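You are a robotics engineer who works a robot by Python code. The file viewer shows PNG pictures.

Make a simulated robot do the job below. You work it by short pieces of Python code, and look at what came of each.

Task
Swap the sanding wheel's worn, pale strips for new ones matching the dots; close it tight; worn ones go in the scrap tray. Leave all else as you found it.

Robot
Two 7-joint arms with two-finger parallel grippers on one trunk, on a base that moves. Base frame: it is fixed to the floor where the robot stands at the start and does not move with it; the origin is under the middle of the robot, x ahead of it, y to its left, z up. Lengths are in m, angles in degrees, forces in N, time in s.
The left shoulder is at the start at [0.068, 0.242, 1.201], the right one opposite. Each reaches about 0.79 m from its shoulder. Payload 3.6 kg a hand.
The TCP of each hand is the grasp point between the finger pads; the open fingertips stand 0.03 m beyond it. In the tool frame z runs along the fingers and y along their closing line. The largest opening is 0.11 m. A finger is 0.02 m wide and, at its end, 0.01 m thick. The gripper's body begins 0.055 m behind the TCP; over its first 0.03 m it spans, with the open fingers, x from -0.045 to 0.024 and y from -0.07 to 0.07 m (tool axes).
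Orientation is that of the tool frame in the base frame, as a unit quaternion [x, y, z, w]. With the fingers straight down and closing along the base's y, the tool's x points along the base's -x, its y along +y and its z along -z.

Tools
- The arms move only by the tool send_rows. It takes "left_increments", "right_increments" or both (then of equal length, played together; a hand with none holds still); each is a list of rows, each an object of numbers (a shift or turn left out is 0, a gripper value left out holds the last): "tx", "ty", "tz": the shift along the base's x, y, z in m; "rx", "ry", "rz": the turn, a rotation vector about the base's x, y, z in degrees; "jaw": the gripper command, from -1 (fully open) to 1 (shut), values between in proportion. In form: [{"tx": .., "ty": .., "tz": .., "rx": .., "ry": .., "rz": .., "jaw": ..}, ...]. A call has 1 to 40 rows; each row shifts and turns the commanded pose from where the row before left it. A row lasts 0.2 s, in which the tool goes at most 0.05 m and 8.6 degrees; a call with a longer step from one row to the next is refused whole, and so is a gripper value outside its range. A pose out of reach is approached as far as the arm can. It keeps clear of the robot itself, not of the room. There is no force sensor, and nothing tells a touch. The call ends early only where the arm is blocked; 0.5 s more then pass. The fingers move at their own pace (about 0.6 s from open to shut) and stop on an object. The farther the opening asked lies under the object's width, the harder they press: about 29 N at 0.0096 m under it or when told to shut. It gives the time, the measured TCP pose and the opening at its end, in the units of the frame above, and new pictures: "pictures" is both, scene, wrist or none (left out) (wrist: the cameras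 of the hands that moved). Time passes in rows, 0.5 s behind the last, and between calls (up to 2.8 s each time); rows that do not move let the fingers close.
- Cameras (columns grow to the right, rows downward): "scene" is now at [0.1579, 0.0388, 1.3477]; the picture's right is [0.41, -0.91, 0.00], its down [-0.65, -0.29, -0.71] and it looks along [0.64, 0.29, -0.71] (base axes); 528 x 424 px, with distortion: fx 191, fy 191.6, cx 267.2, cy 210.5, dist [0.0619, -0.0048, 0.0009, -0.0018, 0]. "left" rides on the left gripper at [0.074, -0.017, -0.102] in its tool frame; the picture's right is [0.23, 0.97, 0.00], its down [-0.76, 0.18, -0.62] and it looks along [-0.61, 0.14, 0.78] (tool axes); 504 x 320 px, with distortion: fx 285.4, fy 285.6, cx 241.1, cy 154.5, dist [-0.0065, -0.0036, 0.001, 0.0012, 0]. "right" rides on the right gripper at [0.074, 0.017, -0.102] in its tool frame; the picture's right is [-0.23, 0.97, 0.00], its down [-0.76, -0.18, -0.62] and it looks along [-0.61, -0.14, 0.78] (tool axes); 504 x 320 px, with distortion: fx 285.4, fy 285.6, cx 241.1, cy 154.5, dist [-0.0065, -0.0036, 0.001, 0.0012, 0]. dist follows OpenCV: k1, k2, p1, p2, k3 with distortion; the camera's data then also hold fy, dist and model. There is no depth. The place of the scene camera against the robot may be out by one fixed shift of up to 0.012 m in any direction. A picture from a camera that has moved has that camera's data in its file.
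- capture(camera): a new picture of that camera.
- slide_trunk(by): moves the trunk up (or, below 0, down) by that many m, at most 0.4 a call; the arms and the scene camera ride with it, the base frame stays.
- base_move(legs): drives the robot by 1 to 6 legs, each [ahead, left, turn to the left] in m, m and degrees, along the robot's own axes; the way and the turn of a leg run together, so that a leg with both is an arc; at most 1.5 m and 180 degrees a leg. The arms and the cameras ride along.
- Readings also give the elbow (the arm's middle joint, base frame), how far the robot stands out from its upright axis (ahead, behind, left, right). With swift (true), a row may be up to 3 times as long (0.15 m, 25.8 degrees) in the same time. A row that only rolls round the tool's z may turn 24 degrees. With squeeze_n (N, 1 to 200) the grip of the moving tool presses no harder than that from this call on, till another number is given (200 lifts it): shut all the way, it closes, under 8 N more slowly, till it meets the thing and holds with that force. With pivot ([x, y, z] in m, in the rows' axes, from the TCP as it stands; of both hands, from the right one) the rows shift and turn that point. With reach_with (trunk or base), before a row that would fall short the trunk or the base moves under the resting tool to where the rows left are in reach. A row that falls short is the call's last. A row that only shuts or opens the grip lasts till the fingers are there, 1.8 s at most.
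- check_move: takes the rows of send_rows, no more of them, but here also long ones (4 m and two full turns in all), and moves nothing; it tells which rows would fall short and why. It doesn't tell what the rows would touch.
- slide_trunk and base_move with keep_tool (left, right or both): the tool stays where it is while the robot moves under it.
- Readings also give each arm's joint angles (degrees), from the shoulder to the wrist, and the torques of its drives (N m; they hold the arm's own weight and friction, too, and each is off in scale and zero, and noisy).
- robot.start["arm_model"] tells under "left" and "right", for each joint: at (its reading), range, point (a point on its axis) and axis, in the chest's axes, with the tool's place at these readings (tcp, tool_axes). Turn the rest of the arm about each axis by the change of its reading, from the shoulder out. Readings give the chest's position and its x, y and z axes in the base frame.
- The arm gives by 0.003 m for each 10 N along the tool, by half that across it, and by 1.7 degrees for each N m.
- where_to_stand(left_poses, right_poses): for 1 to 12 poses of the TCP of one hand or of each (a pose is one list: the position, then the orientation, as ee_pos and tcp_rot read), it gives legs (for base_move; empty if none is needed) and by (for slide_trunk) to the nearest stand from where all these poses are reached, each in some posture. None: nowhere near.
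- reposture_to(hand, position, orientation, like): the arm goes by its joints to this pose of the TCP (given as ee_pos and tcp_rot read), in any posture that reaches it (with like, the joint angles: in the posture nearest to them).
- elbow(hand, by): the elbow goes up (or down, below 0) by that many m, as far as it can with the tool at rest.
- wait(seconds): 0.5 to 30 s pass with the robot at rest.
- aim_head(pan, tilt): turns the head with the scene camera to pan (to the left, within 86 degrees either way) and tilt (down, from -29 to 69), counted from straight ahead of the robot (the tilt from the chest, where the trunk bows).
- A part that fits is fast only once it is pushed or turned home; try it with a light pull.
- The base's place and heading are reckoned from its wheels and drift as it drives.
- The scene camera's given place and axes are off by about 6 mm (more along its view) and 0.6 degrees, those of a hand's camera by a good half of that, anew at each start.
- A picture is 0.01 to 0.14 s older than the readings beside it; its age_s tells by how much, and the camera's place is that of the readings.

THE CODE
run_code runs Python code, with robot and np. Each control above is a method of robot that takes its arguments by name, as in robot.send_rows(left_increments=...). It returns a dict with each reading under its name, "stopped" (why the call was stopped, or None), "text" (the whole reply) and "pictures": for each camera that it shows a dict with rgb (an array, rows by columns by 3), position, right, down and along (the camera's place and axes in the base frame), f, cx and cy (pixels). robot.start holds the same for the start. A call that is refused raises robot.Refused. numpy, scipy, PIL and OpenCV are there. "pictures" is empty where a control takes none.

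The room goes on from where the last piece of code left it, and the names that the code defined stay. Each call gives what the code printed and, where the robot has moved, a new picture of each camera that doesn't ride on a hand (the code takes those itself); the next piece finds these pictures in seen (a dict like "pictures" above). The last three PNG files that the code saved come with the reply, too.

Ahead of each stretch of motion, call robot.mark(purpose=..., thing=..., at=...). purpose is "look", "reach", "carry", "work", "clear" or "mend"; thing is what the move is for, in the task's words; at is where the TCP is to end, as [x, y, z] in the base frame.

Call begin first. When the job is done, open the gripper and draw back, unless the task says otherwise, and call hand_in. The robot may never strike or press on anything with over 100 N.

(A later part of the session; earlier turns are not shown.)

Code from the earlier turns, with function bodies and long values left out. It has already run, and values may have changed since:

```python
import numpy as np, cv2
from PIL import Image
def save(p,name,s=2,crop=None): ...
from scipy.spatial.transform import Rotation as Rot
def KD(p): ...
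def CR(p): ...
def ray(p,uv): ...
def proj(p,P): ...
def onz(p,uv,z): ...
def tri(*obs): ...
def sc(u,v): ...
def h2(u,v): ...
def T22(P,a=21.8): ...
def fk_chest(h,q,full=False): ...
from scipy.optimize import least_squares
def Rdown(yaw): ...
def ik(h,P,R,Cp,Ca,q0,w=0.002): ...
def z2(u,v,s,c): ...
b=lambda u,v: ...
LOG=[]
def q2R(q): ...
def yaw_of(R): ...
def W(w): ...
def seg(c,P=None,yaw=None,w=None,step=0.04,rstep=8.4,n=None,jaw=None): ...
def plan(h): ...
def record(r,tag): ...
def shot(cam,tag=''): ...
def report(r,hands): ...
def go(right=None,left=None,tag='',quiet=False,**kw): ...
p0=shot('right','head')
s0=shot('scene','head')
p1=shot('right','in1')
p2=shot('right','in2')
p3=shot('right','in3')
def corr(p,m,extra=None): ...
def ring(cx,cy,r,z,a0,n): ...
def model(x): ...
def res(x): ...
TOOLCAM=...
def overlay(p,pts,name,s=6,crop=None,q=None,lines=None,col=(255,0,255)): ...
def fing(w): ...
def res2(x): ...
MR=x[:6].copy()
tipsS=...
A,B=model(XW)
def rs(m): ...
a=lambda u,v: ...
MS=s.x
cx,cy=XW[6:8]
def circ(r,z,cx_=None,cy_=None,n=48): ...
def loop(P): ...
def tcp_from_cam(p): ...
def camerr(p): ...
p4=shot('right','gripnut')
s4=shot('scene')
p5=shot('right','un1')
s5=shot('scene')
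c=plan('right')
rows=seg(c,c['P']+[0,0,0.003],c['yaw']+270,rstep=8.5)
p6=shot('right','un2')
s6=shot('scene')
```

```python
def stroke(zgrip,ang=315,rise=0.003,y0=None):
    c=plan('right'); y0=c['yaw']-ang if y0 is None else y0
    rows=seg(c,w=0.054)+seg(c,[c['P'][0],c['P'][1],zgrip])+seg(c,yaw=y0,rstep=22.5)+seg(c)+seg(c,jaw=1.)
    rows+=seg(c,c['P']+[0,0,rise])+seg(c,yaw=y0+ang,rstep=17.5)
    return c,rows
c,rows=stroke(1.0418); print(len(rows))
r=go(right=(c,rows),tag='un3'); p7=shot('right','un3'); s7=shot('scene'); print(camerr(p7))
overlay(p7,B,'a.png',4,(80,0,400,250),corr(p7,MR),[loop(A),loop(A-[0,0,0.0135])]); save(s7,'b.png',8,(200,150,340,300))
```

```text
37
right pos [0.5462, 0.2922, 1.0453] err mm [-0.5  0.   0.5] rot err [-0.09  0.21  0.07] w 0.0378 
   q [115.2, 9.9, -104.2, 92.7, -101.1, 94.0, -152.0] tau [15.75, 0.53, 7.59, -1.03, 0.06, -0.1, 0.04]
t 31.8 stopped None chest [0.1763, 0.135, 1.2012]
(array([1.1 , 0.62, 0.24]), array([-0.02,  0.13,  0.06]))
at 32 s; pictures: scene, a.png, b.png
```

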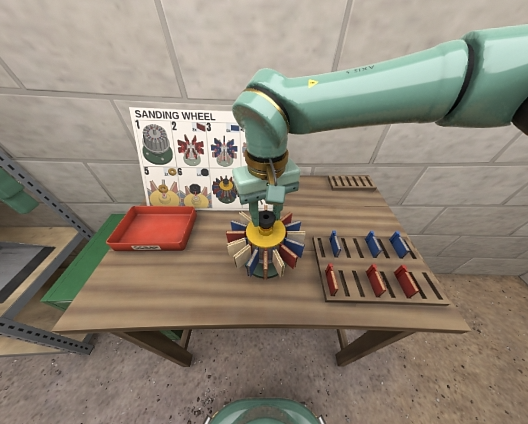

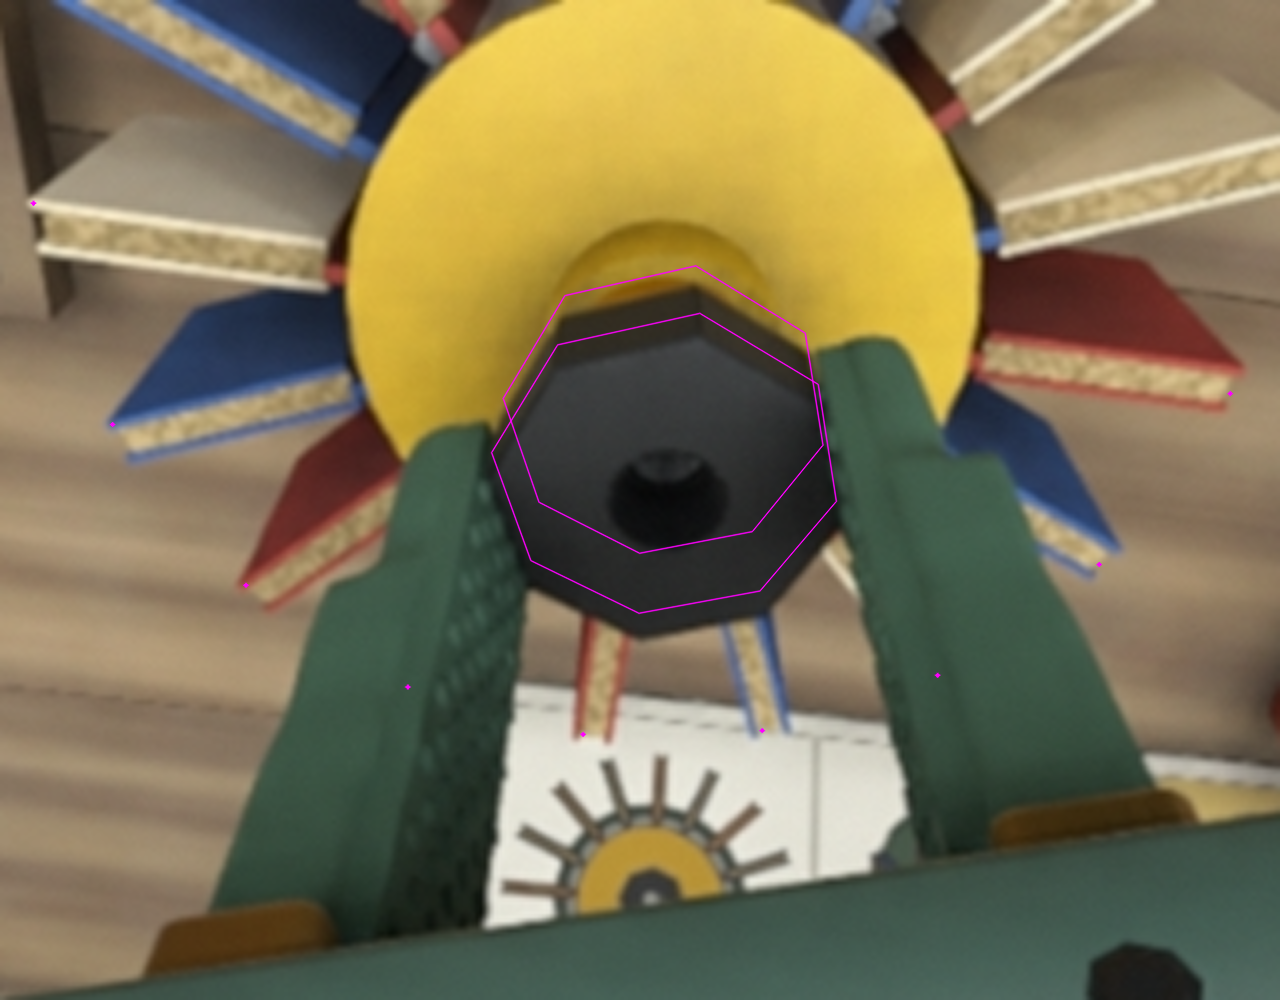

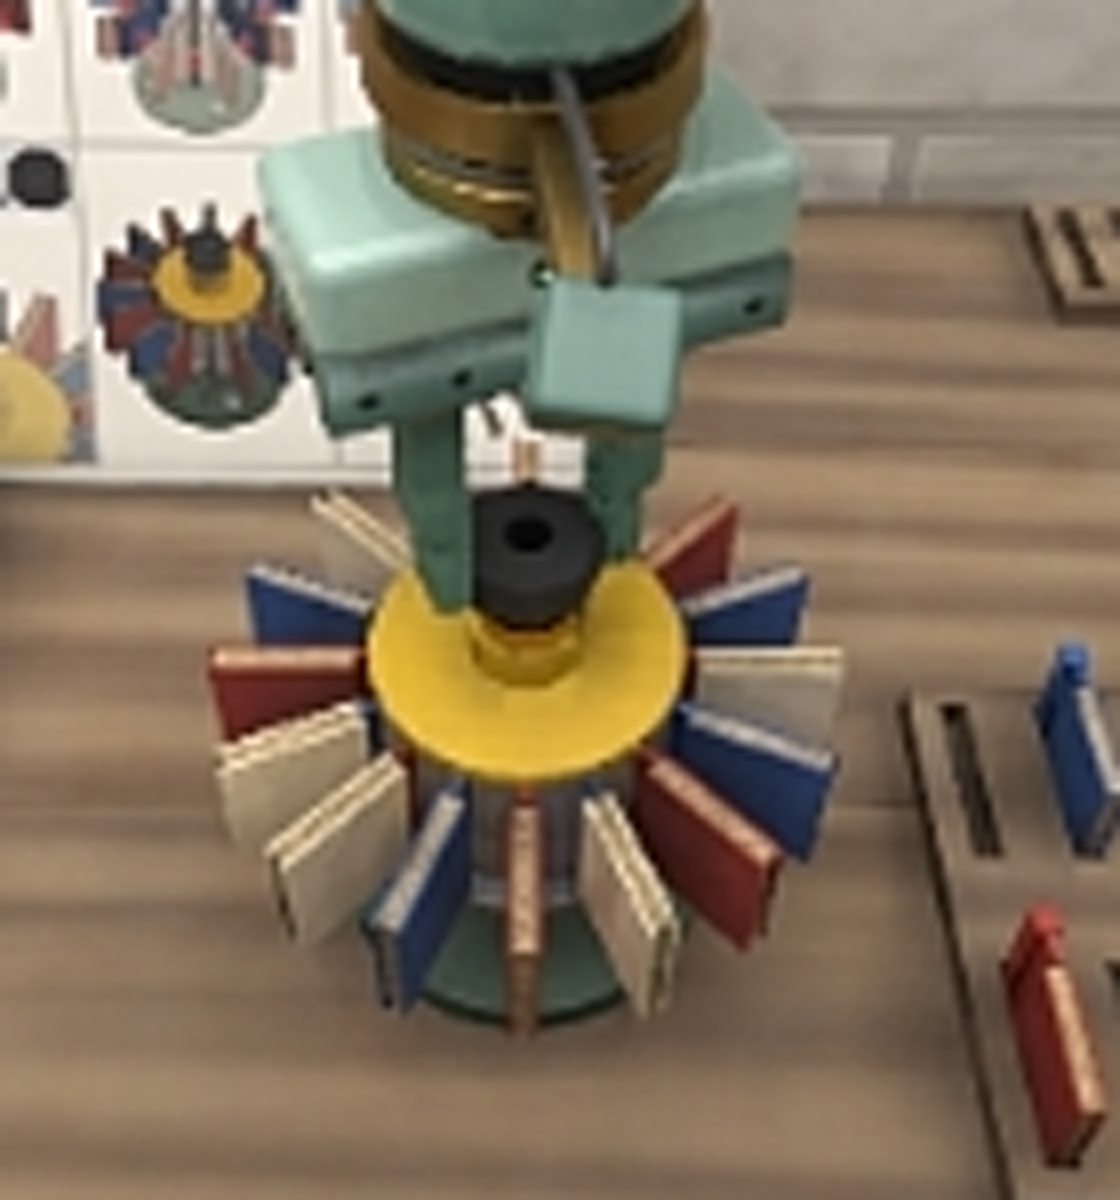

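```python
from scipy.ndimage import map_coordinates, gaussian_filter
def cmdcam(p,m=None,dP=(0,0,0),drot=(0,0,0)):
    """camera placed by the commanded tool pose and the fitted mount"""
    h=p['cam']; c=LOG[p['log']]['cmd'][h]; t=corr(TOOLCAM[h],MNT[h] if m is None else m)
    R=Rot.from_rotvec(np.radians(drot)).as_matrix()@c['R']; q=dict(p)
    q['position']=c['P']+np.array(dP)+R@t['position']; q['right'],q['down'],q['along']=(R@CR(t)).T; return q
MNT={'right':MR}
def edges(img,uv,nrm,rng=4,sign=0,thr=5):
    s=np.arange(-rng,rng+.01,0.25); pts=uv[:,None,:]+s[None,:,None]*nrm[:,None,:]
    v=map_coordinates(img,[pts[...,1],pts[...,0]],order=3,mode='nearest'); g=np.gradient(v,0.25,axis=1)
    g=np.abs(g) if sign==0 else g*sign
    k=np.argmax(g,1); i=np.arange(len(uv)); ok=(k>0)&(k<len(s)-1)&(g[i,k]>thr)
    k=np.clip(k,1,len(s)-2); d=(g[i,k-1]-g[i,k+1])/(2*(g[i,k-1]-2*g[i,k]+g[i,k+1])-1e-9)
    H,Wd=img.shape; ok&=(uv[:,0]>3)&(uv[:,0]<Wd-4)&(uv[:,1]>3)&(uv[:,1]<H-4)
    return uv+nrm*(s[k]+0.25*d)[:,None],ok
def yellow(p):
    f=p['rgb'].astype(float); return gaussian_filter((f[...,0]+f[...,1])/2-f[...,2],0.5)
def fit_circle(q,img,c0,r,angs,free=(0,1,2),sign=-1,rng=4,thr=8,it=3):
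    v=np.r_[c0,r].astype(float); an=np.radians(angs); free=list(free)
    def pts(v,dr=0): return np.c_[v[0]+(v[3]+dr)*np.cos(an),v[1]+(v[3]+dr)*np.sin(an),np.full(len(an),v[2])]
    for _ in range(it):
        uv=proj(q,pts(v)); an0=an; an=an0+0.01; tg=proj(q,pts(v))-uv; an=an0
        n=np.c_[tg[:,1],-tg[:,0]]; n/=np.linalg.norm(n,axis=1)[:,None]; n*=np.sign(np.sum(n*(proj(q,pts(v,0.001))-uv),1))[:,None]
        e,ok=edges(img,uv,n,rng,sign,thr)
        def f(y):
            w=v.copy(); w[free]=y; return np.sum((proj(q,pts(w))-e)*n,1)[ok]
        s=least_squares(f,v[free],loss='cauchy',f_scale=0.3,x_scale=0.001); v[free]=s.x; rng=max(2,rng/2)
    return v,int(ok.sum()),round(float(np.median(abs(s.fun))),2)
for p in (p1,p2,p3,p4,p5,p6,p7):
    y=LOG[p['log']]['cmd']['right']['yaw']
    an=np.r_[np.arange(-105,106,3)]+y if p not in (p1,p2,p3) else np.arange(0,360,4)
    v,n,e=fit_circle(cmdcam(p),yellow(p),[cx,cy,0.987],0.0463,an)
    print(p['tag'],np.round(1000*(v[:3]-[cx,cy,0.987]),2),n,e,'cmd z',LOG[p['log']]['cmd']['right']['P'][2])
```

```text
in1 [-0.14  0.43  2.22] 55 0.09 cmd z 1.18
Traceback (most recent call last):
  File "code19", line 32, in <module>
    an=np.r_[np.arange(-105,106,3)]+y if p not in (p1,p2,p3) else np.arange(0,360,4)
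                                         ^^^^^^^^^^^^^^^^^^^
ValueError: The truth value of an array with more than one element is ambiguous. Use a.any() or a.all()
at 32 s; pictures: none, as the robot has not moved
```

```python
for p in (p1,p2,p3,p4,p5,p6,p7):
    y=LOG[p['log']]['cmd']['right']['yaw']
    an=np.r_[np.arange(-105,106,3)]+y if not p['tag'].startswith('in') else np.arange(0,360,4)
    v,n,e=fit_circle(cmdcam(p),yellow(p),[cx,cy,0.987],0.0463,an)
    print(p['tag'],np.round(1000*(v[:3]-[cx,cy,0.987]),2),n,e,'cmd z',LOG[p['log']]['cmd']['right']['P'][2])
ims=[overlay(p,None,None,7,(195,55,305,170)) for p in (p6,p7)]
Image.fromarray(np.hstack(ims)).save('a.png')
```

```text
in1 [-0.14  0.43  2.22] 55 0.09 cmd z 1.18
in2 [-0.11 -0.25  1.12] 57 0.12 cmd z 1.135
in3 [ 0.3   0.38 -0.26] 70 0.13 cmd z 1.095
gripnut [-0.28  0.25  0.69] 58 0.17 cmd z 1.0405
un1 [-0.17  0.25  1.19] 58 0.15 cmd z 1.0409
un2 [0.23 0.06 2.78] 56 0.18 cmd z 1.0438999999999998
un3 [ 0.06 -0.1   1.13] 55 0.15 cmd z 1.0448
at 32 s; pictures: a.png
```

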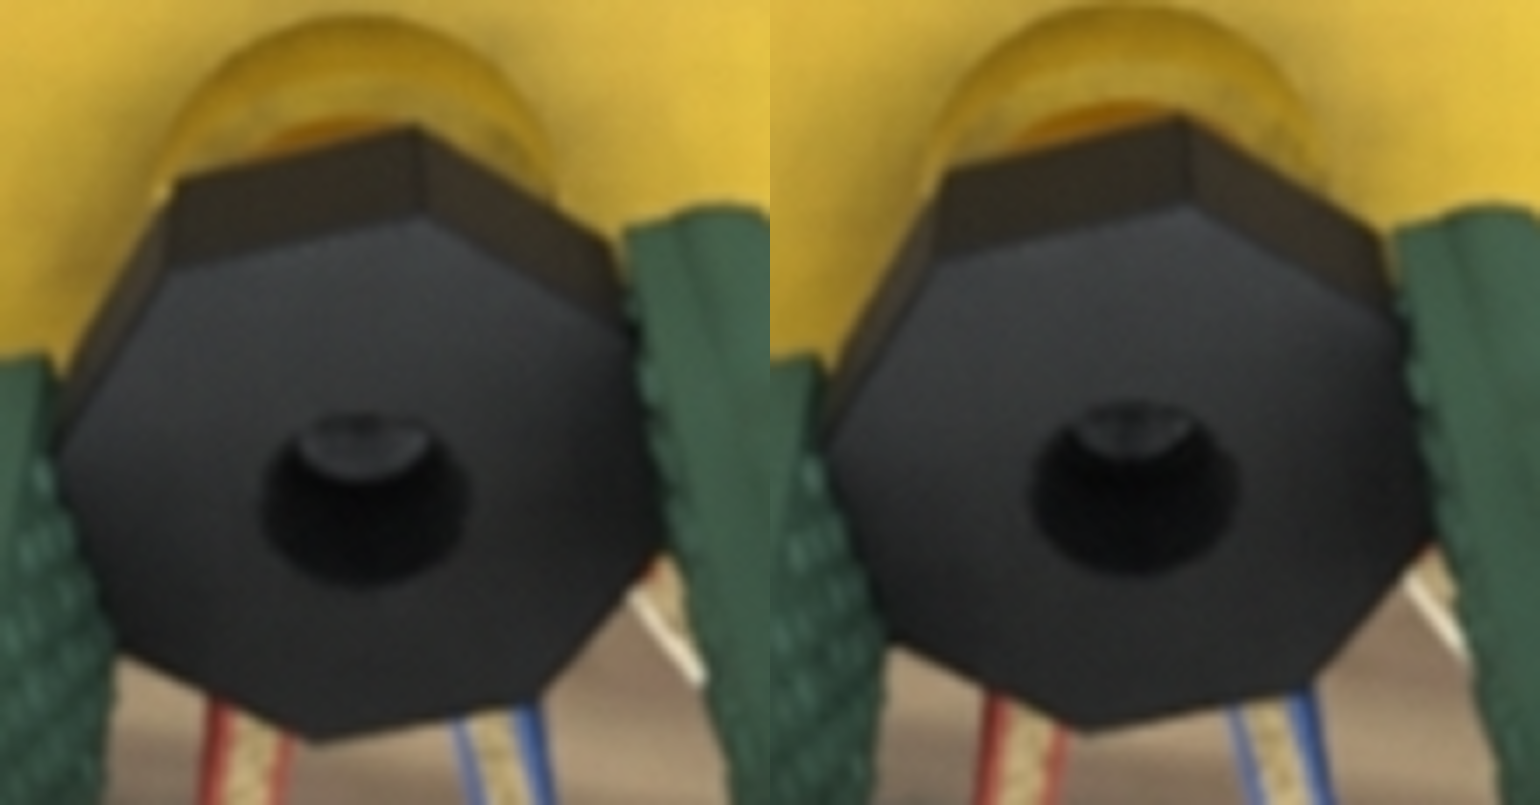

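```python
def grey(p,s=0.5): return gaussian_filter(p['rgb'].astype(float).mean(2),s)
for p in (p1,p2,p3,p4,p5):
    y=LOG[p['log']]['cmd']['right']['yaw']; q=cmdcam(p)
    v0,_,_=fit_circle(q,yellow(p),[cx,cy,0.9877],0.0463,np.arange(-105,106,3)+y if not p['tag'].startswith('in') else np.arange(0,360,4))
    vh,n,e=fit_circle(q,grey(p),[v0[0],v0[1],v0[2]+0.043],0.0064,np.arange(70,291,8)+y,free=(2,3),sign=1,rng=2,thr=2)
    v,n,e=fit_circle(q,grey(p),[v0[0],v0[1],v0[2]+0.035],0.005,np.arange(100,261,8)+y,free=(2,3),sign=-1,rng=3,thr=4)
    print(p['tag'],v0,'hole',vh[2]-v0[2],vh[3],'spindle',v[2]-v0[2],v[3],n,e)
```

```text
in1 [0.5467 0.2926 0.9892 0.0463] hole 0.04245561946581278 0.006839726500959559 spindle 0.03425871549527204 0.005213954565674292 21 0.04
in2 [0.5467 0.2919 0.9881 0.0463] hole 0.0435487042376288 0.006768566995589687 spindle 0.03401844910976415 0.00527395048993958 21 0.05
in3 [0.5471 0.2926 0.9867 0.0463] hole 0.04211945762194902 0.007016372750613438 spindle 0.03297035898521772 0.005288903828017096 21 0.12
gripnut [0.5465 0.2924 0.9877 0.0463] hole 0.04324527162579894 0.006716726672811669 spindle 0.03380329849208352 0.0049435786944398595 12 0.03
un1 [0.5466 0.2924 0.9882 0.0463] hole 0.042953596154198026 0.006991209158863527 spindle 0.03294666351093145 0.005156256424124822 13 0.1
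at 32 s; pictures: none, as the robot has not moved
```

```python
def hand_off(p,rc=0.0463,zc=0.9877):
    y=LOG[p['log']]['cmd'][p['cam']]['yaw']
    v,n,e=fit_circle(cmdcam(p),yellow(p),[cx,cy,zc],rc,np.arange(-105,106,3)+y)
    return -np.round(1000*(v[:3]-[cx,cy,zc]),2),n,e
c,rows=stroke(1.0430,rise=0.0035)
r=go(right=(c,rows),tag='un4'); p8=shot('right','un4'); print(camerr(p8),hand_off(p8))
Image.fromarray(np.hstack([overlay(p,None,None,7,(195,45,305,170)) for p in (p7,p8)])).save('a.png')
```

```text
right pos [0.5458, 0.2934, 1.0463] err mm [-0.9  1.2 -0.2] rot err [0.11 0.04 0.22] w 0.0378 
   q [115.6, 10.1, -104.4, 93.1, -100.9, 93.5, -151.8] tau [15.89, 1.24, 6.83, -1.55, 0.02, 0.31, -0.01]
t 40.3 stopped None chest [0.1763, 0.1355, 1.2007]
(array([ 0.93,  0.23, -0.53]), array([ 0.25, -0.08,  0.25])) (array([ 0.2 ,  0.41, -1.26]), 54, 0.1)
at 40 s; pictures: scene, a.png
```

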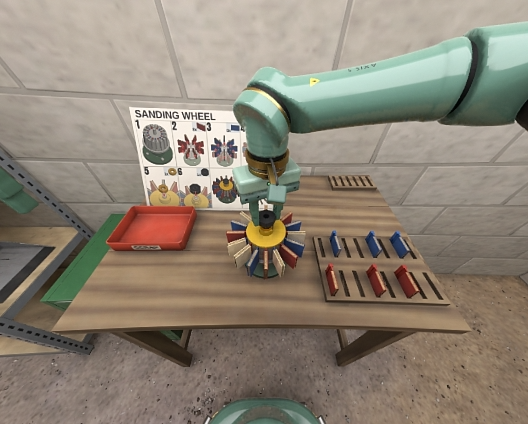

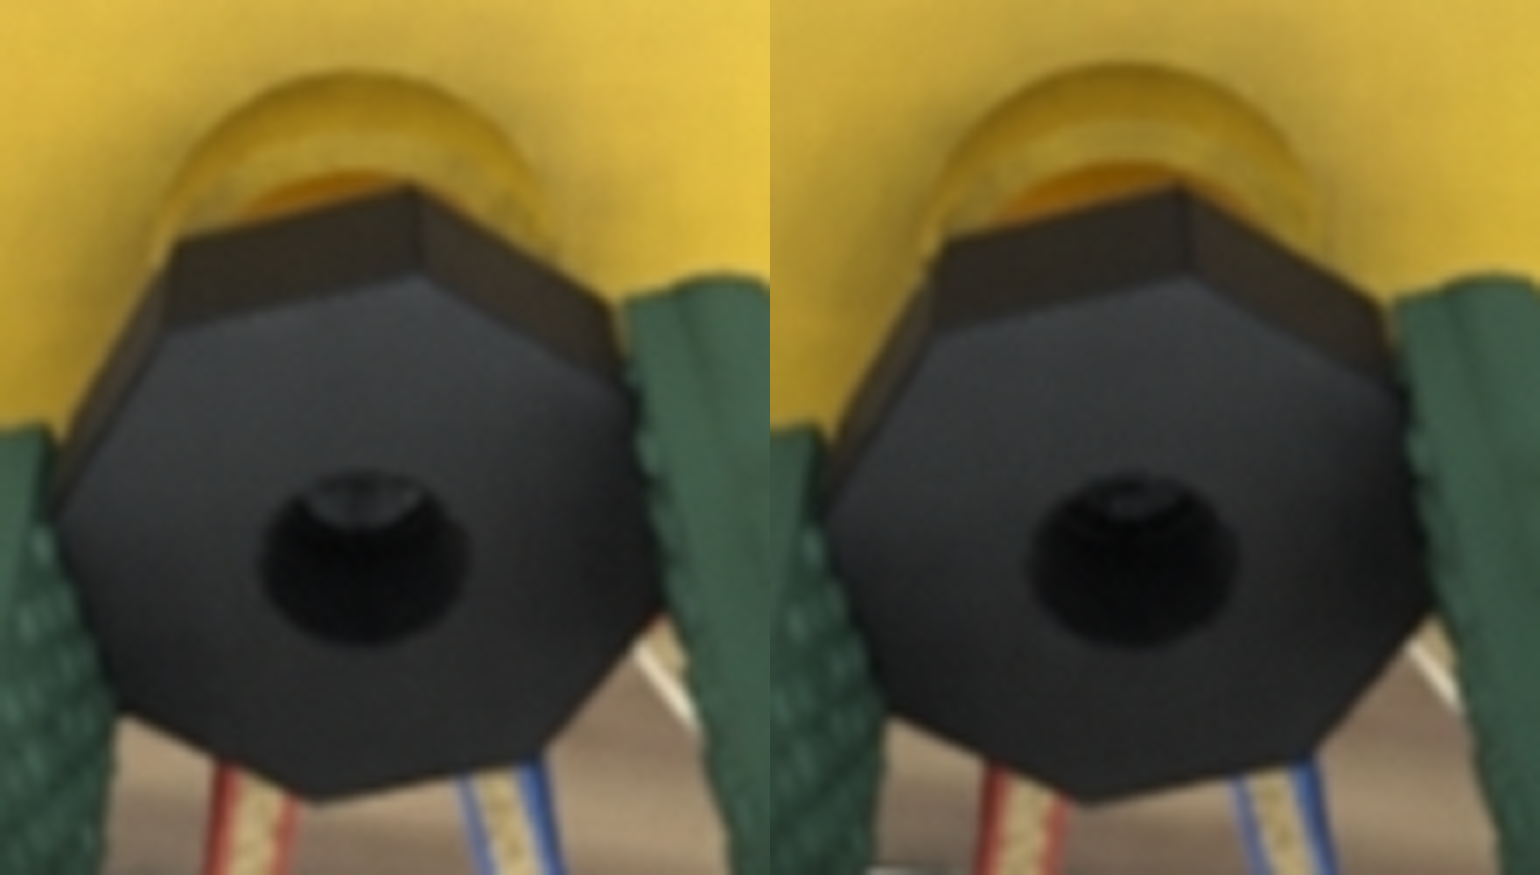

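```python
c,rows=stroke(1.0440,ang=270,rise=0.004)
r=go(right=(c,rows),tag='un5'); p9=shot('right','un5'); print(camerr(p9),hand_off(p9))
Image.fromarray(np.hstack([overlay(p,None,None,7,(195,45,305,170)) for p in (p8,p9)])).save('a.png')
```

```text
right pos [0.5474, 0.2928, 1.0474] err mm [ 0.7  0.6 -0.6] rot err [0.11 0.04 0.33] w 0.0378 
   q [114.8, 9.8, -104.8, 92.5, -100.8, 93.2, -152.2] tau [16.36, 1.53, 7.74, -2.14, -0.38, -0.54, -0.02]
t 48.2 stopped None chest [0.1757, 0.1359, 1.2054]
(array([ 1.73, -0.3 , -0.74]), array([0.09, 0.09, 0.39])) (array([-0.45, -0.17, -1.61]), 56, 0.15)
at 48 s; pictures: scene, a.png
```

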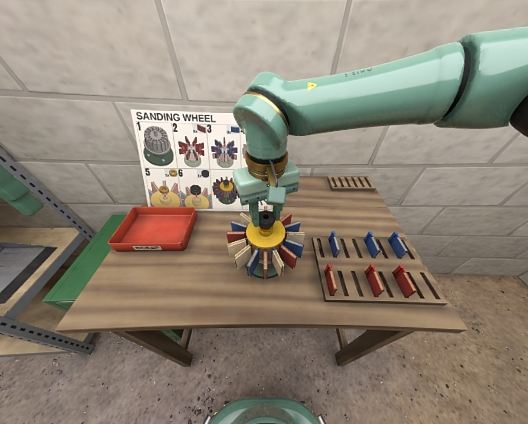

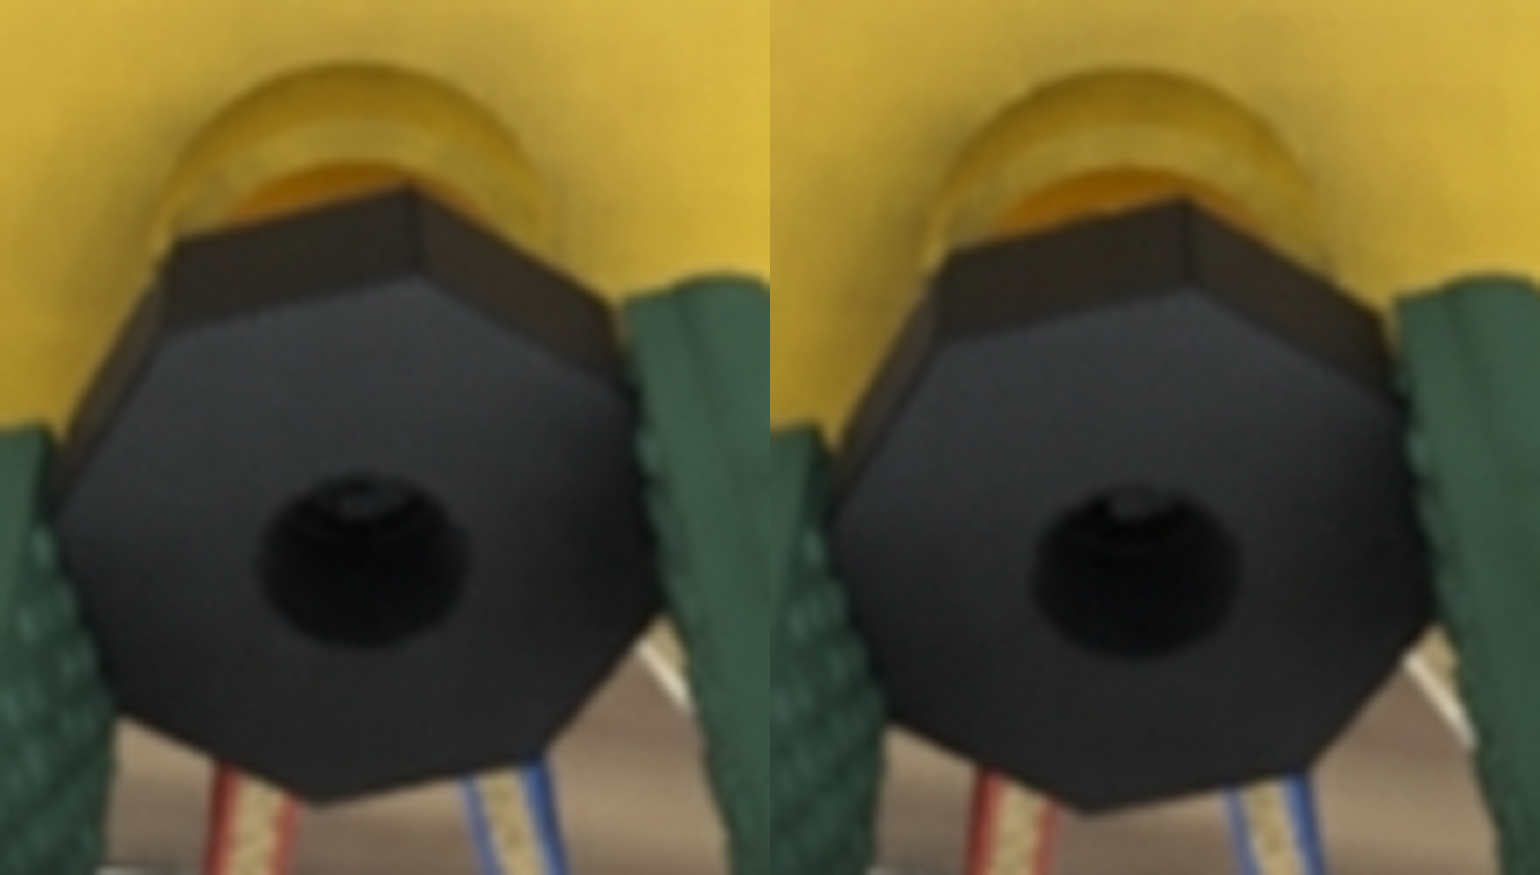

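```python
c=plan('right'); rows=seg(c,c['P']+[0,0,0.003],n=2)
r=go(right=(c,rows),tag='pull'); p10=shot('right','pull'); print(camerr(p10),hand_off(p10))
Image.fromarray(np.hstack([overlay(p,None,None,7,(195,45,305,170)) for p in (p9,p10)])).save('a.png')
```

```text
right pos [0.5474, 0.2928, 1.0474] err mm [ 0.7  0.6 -3.6] rot err [0.06 0.15 0.33] w 0.0378 
   q [114.8, 9.8, -104.8, 92.5, -100.8, 93.2, -152.2] tau [18.25, 2.53, 9.64, -2.61, -0.57, -0.48, 0.04]
t 48.6 stopped None chest [0.176, 0.1361, 1.2052]
(array([ 1.66, -0.36, -3.77]), array([0.08, 0.11, 0.44])) (array([-0.46, -0.2 , -4.6 ]), 56, 0.16)
at 49 s; pictures: scene, a.png
```

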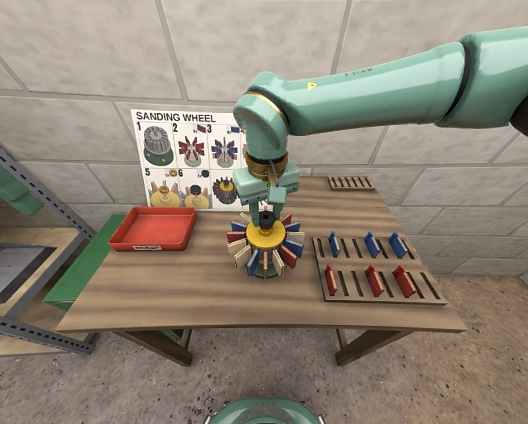

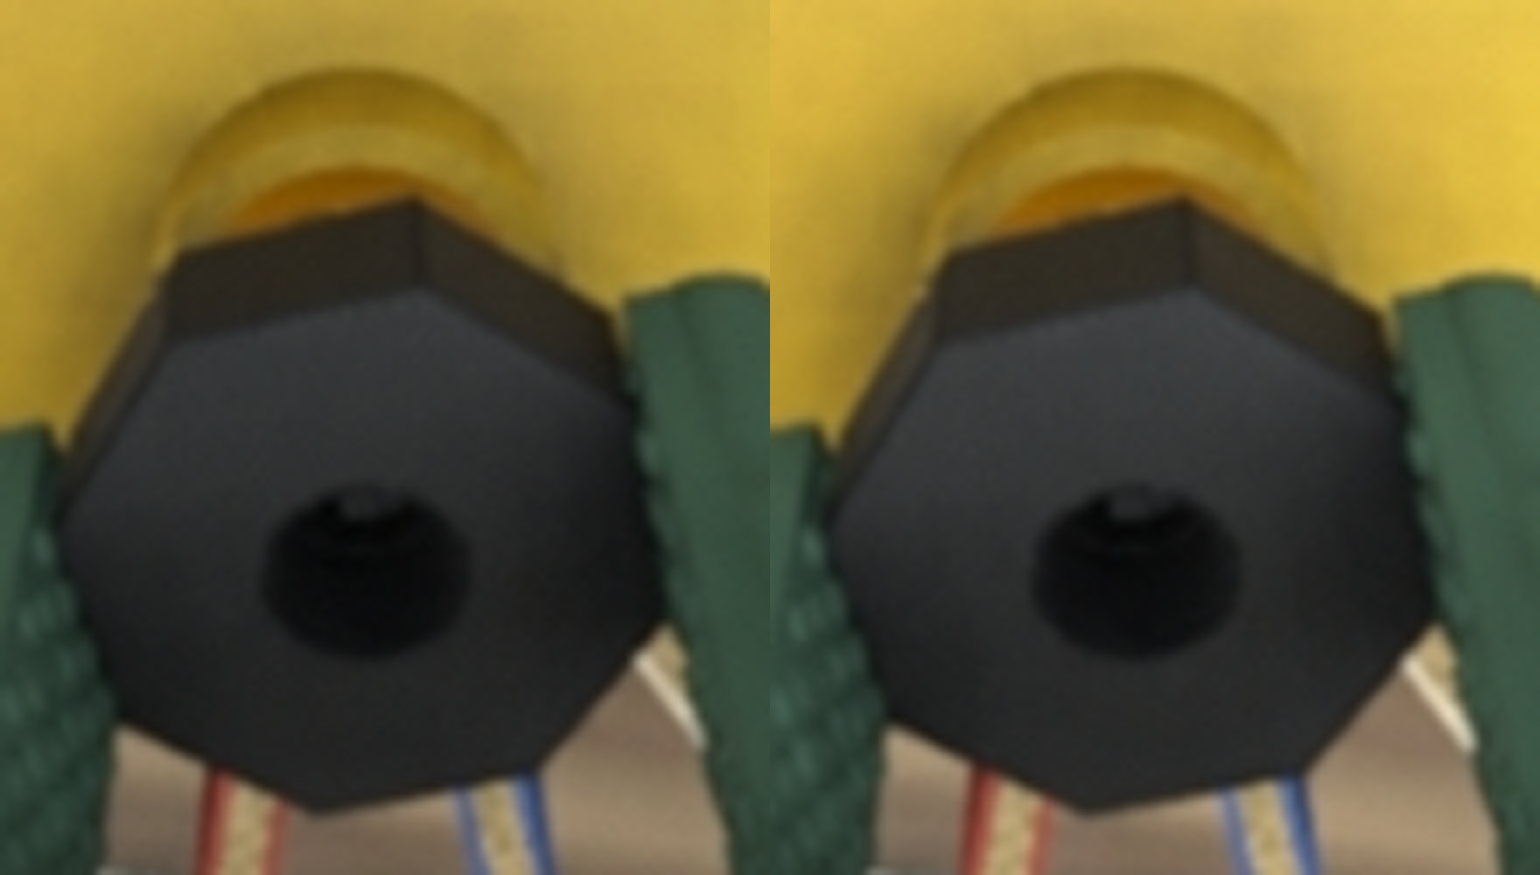

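```python
c=plan('right'); rows=seg(c,[c['P'][0],c['P'][1],1.0455],w=None)
rows+=seg(c,w=0.054)+seg(c,yaw=c['yaw']-315,rstep=22.5)+seg(c)+seg(c,jaw=1.)+seg(c,c['P']+[0,0,0.0045])+seg(c,yaw=c['yaw']+315,rstep=17.5)
r=go(right=(c,rows),tag='un6'); p11=shot('right','un6'); print(camerr(p11),hand_off(p11))
Image.fromarray(np.hstack([overlay(p,None,None,7,(195,45,305,170)) for p in (p10,p11)])).save('a.png')
```

```text
right pos [0.5452, 0.2936, 1.0522] err mm [-1.5  1.4  2.2] rot err [0.06 0.15 0.33] w 0.0378 
   q [115.1, 10.1, -104.0, 92.6, -101.1, 94.1, -152.2] tau [13.29, 0.37, 5.0, -0.82, -0.08, 0.01, 0.06]
t 57.1 stopped None chest [0.1749, 0.1369, 1.2042]
(array([-0.32,  0.04,  2.45]), array([0.26, 0.12, 0.25])) (array([-0.62,  0.44, -0.06]), 55, 0.15)
at 57 s; pictures: scene, a.png
```

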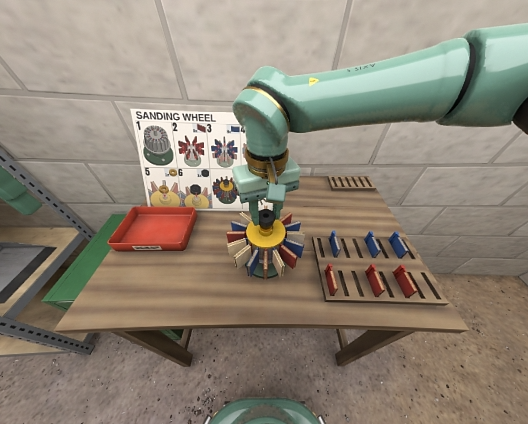

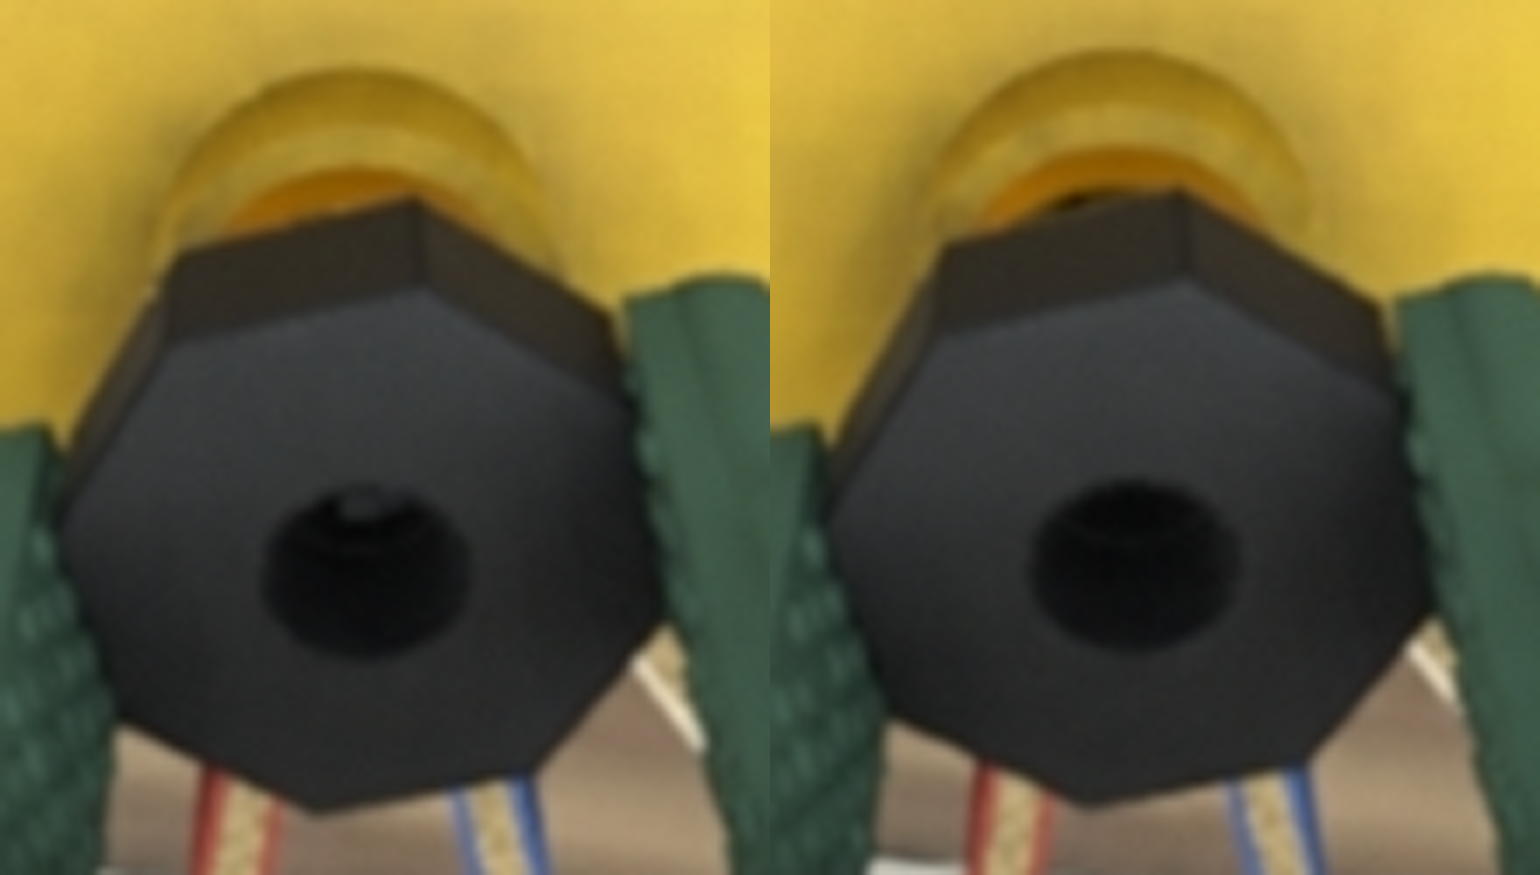

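```python
save(p0,'a.png',6,(0,0,280,130)); save(p1,'b.png',8,(200,65,360,225)); save(s0,'c.png',8,(265,165,465,315))
```

```text
at 57 s; pictures: a.png, b.png, c.png
```

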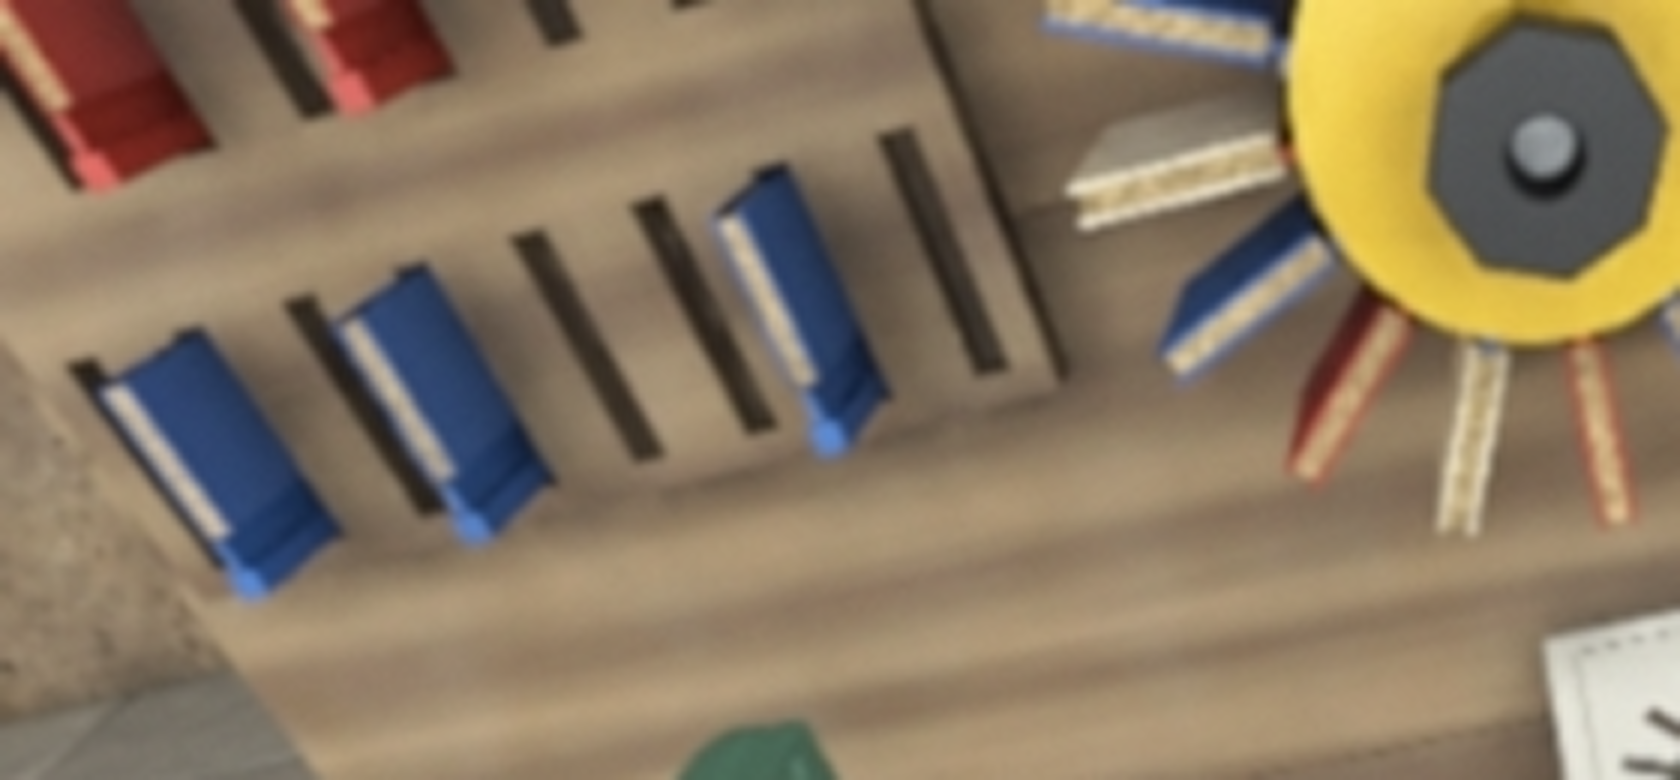

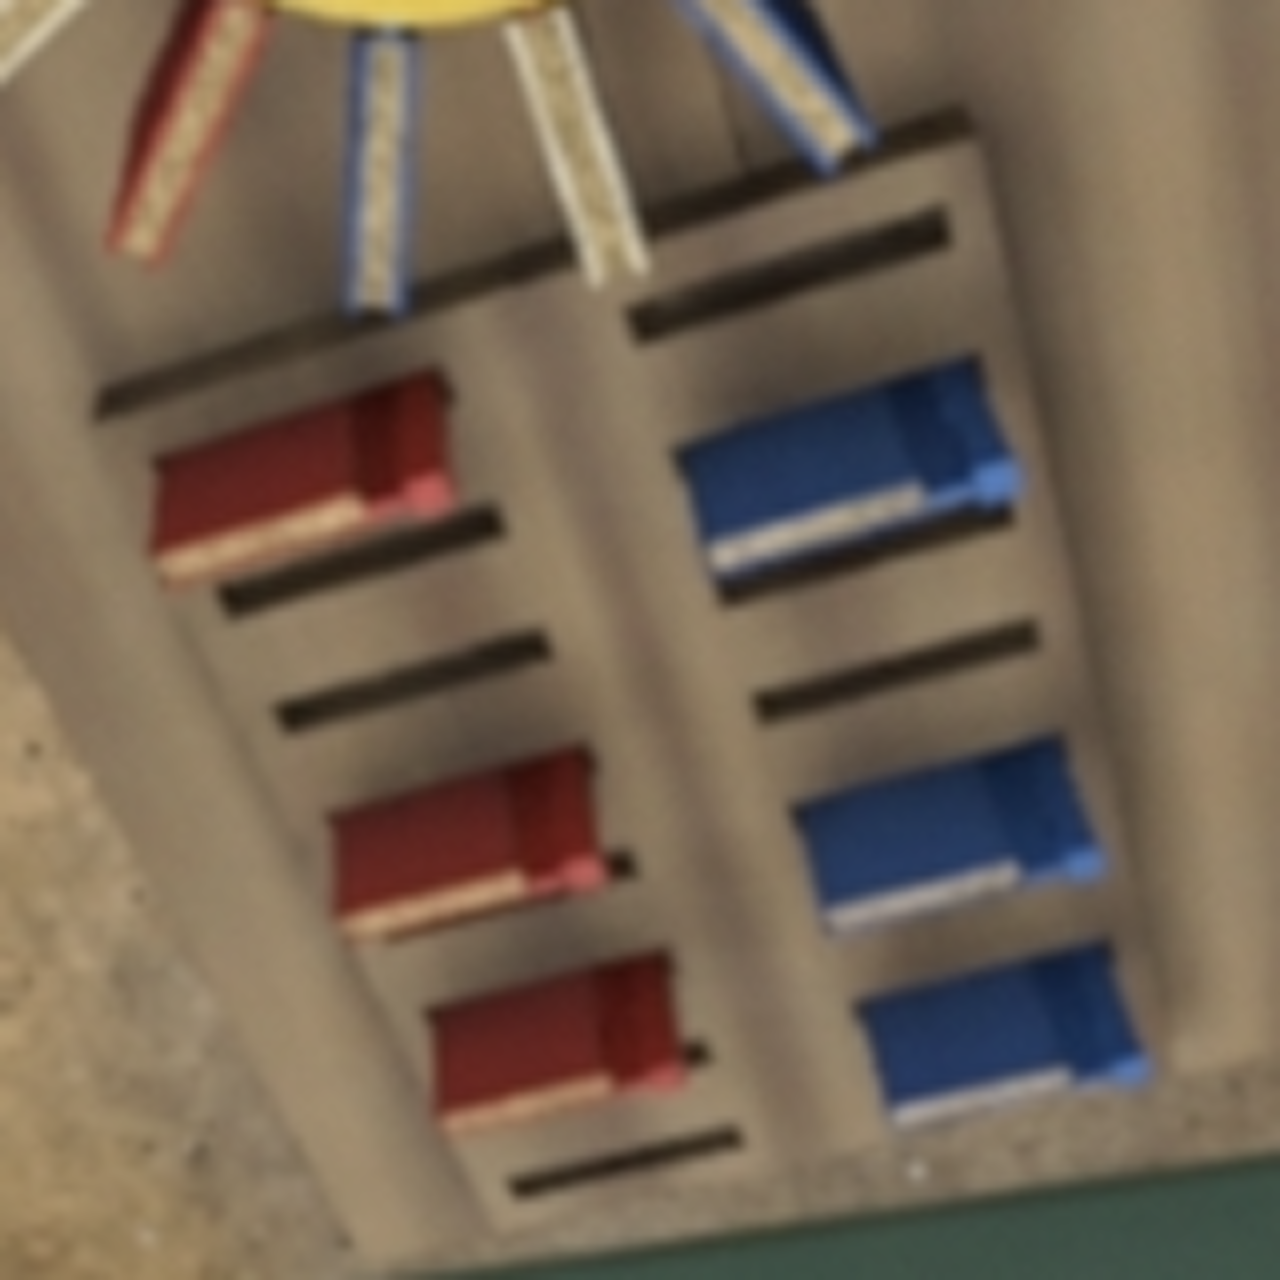

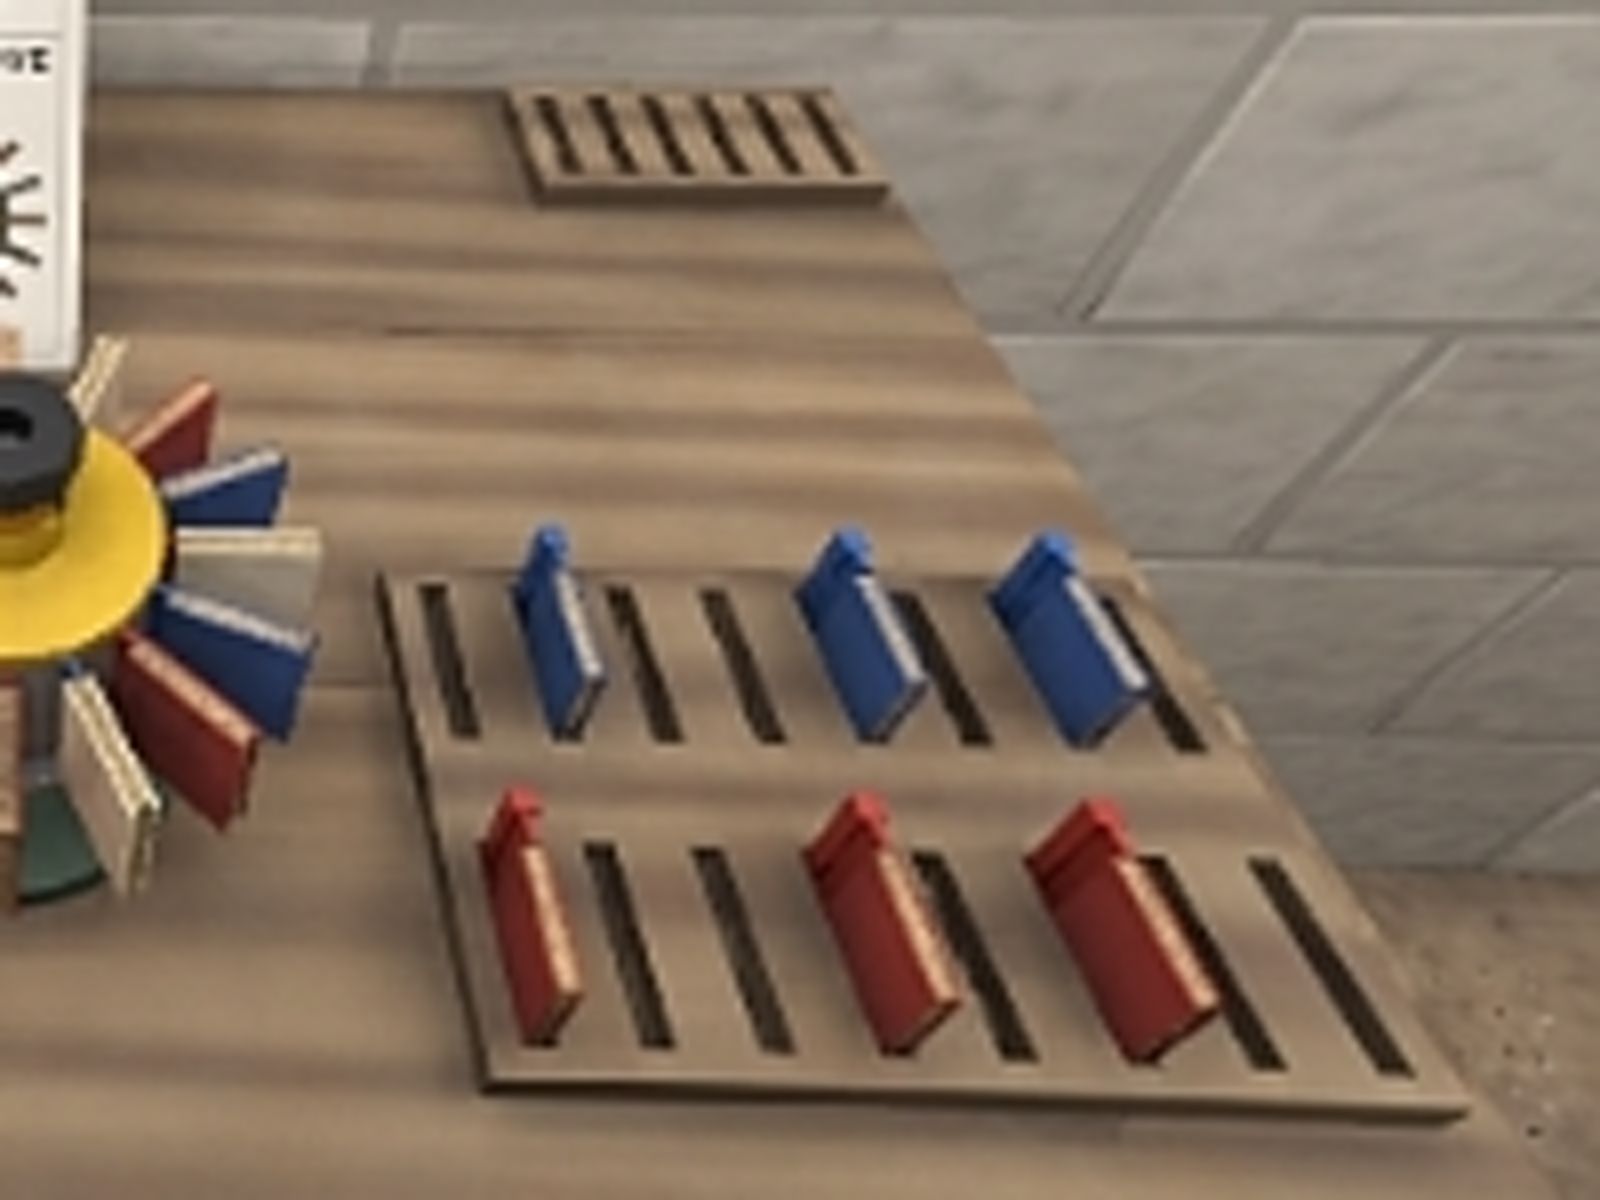

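```python
A0=lambda u,v:z2(u,v,6,(0,0)); A1=lambda u,v:z2(u,v,8,(200,65)); A2=lambda u,v:z2(u,v,8,(265,165))
RP={'B0f':((991,372),(947,226),(432,587)),'B0n':((896,131),(632,328),(467,739)),'B3f':((649,459),(1037,634),(712,591)),'B3n':((527,235),(757,708),(774,743)),
'R1f':((690,5),(499,520),(598,845)),'R1n':(None,(224,602),(660,1048)),'R2f':((567,42),(547,644),(707,849)),'R2n':(None,(280,718),(783,1052)),'R7f':(None,(741,1136),(1262,859)),'R7n':(None,(512,1189),(1402,1076)),
'b1':((829,438),(997,479),(551,536)),'b2':((472,526),(1083,863),(851,540)),'b3':((247,583),(1128,1071),(1054,545)),'r1':(None,(428,494),(521,799)),'r2':((351,94),(586,873),(868,803)),'r3':((94,175),(665,1076),(1103,810)),
'botFL':((1067,375),(963,105),None),'botNL':(None,(103,390),(482,1095))}
names=list(RP); q0=cmdcam(p0); q1=cmdcam(p1)
def ob(n,qs): return [(q,f(*u)) for q,f,u in zip(qs,(A0,A1,A2),RP[n]) if u]
X0=np.array([tri(*ob(n,(q0,q1,corr(s0,MS))))[0] for n in names])
a_=lambda u,v:z2(u,v,10,(175,170))
def rr(v):
    m=v[:6]; qs=(cmdcam(p0,dP=v[6:9]/1000,drot=v[9:12]),cmdcam(p1,dP=v[12:15]/1000,drot=v[15:18]),corr(s0,m)); X=v[18:].reshape(-1,3); o=[]
    for n,P in zip(names,X):
        for q,u in ob(n,qs): o.append((proj(q,P)[0]-u)/0.3)
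    o.append(((proj(qs[2],B[[k for _,k in tipsS]])-np.array([a_(*u) for u,_ in tipsS]))/0.5).ravel())
    o+=[m[:3]/12,m[3:]/0.6,v[6:9]/0.4,v[9:12]/0.1,v[12:15]/0.4,v[15:18]/0.1,(X[:10,2]-X[:10,2].mean())/0.0002,(X[10:16,2]-X[10:16,2].mean())/0.0003]
    return np.concatenate(o)
s=least_squares(rr,np.r_[MS,np.zeros(12),X0.ravel()],x_scale='jac'); print(s.x[:18],np.sqrt(np.mean(s.fun**2)))
MS=s.x[:6]; RX=dict(zip(names,s.x[18:].reshape(-1,3)))
for n in names: print(n,RX[n],T22(RX[n],22))
qs0=corr(s0,MS)
```

```text
[-5.3714  5.5752  3.8091 -0.1116  0.5751 -0.3071 -0.3298 -0.0763 -0.095
  0.0264  0.1181 -0.1779  0.1976  0.1185  0.0441 -0.0078 -0.0447  0.0942] 0.5475119368134288
B0f [0.6586 0.1676 0.8818] [ 0.6734 -0.0913  0.8818]
B0n [0.6006 0.1444 0.8818] [ 0.6109 -0.0911  0.8818]
B3f [0.6975 0.0724 0.8818] [ 0.6738 -0.1941  0.8818]
B3n [0.6396 0.0493 0.8818] [ 0.6115 -0.1939  0.8818]
R1f [0.5785 0.0978 0.8818] [ 0.573  -0.1261  0.8818]
R1n [0.5206 0.0748 0.8818] [ 0.5107 -0.1257  0.8818]
R2f [0.5912 0.0666 0.8818] [ 0.5731 -0.1598  0.8818]
R2n [0.5333 0.0427 0.8818] [ 0.5104 -0.1602  0.8818]
R7f [ 0.6563 -0.0922  0.8818] [ 0.574  -0.3313  0.8818]
R7n [ 0.5975 -0.1165  0.8818] [ 0.5104 -0.3318  0.8818]
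b1 [0.6664 0.1349 0.9197] [ 0.6684 -0.1246  0.9197]
b2 [0.7051 0.0397 0.9197] [ 0.6686 -0.2273  0.9197]
b3 [ 0.7308 -0.024   0.9197] [ 0.6686 -0.296   0.9197]
r1 [0.5604 0.1285 0.9197] [ 0.5677 -0.0908  0.9197]
r2 [0.5996 0.0332 0.9197] [ 0.5684 -0.1938  0.9197]
r3 [ 0.6254 -0.0301  0.9197] [ 0.5686 -0.2622  0.9197]
botFL [0.6615 0.1856 0.8672] [ 0.6829 -0.0757  0.8672]
botNL [0.4946 0.1176 0.8663] [ 0.5026 -0.0762  0.8663]
at 57 s; pictures: none, as the robot has not moved
```

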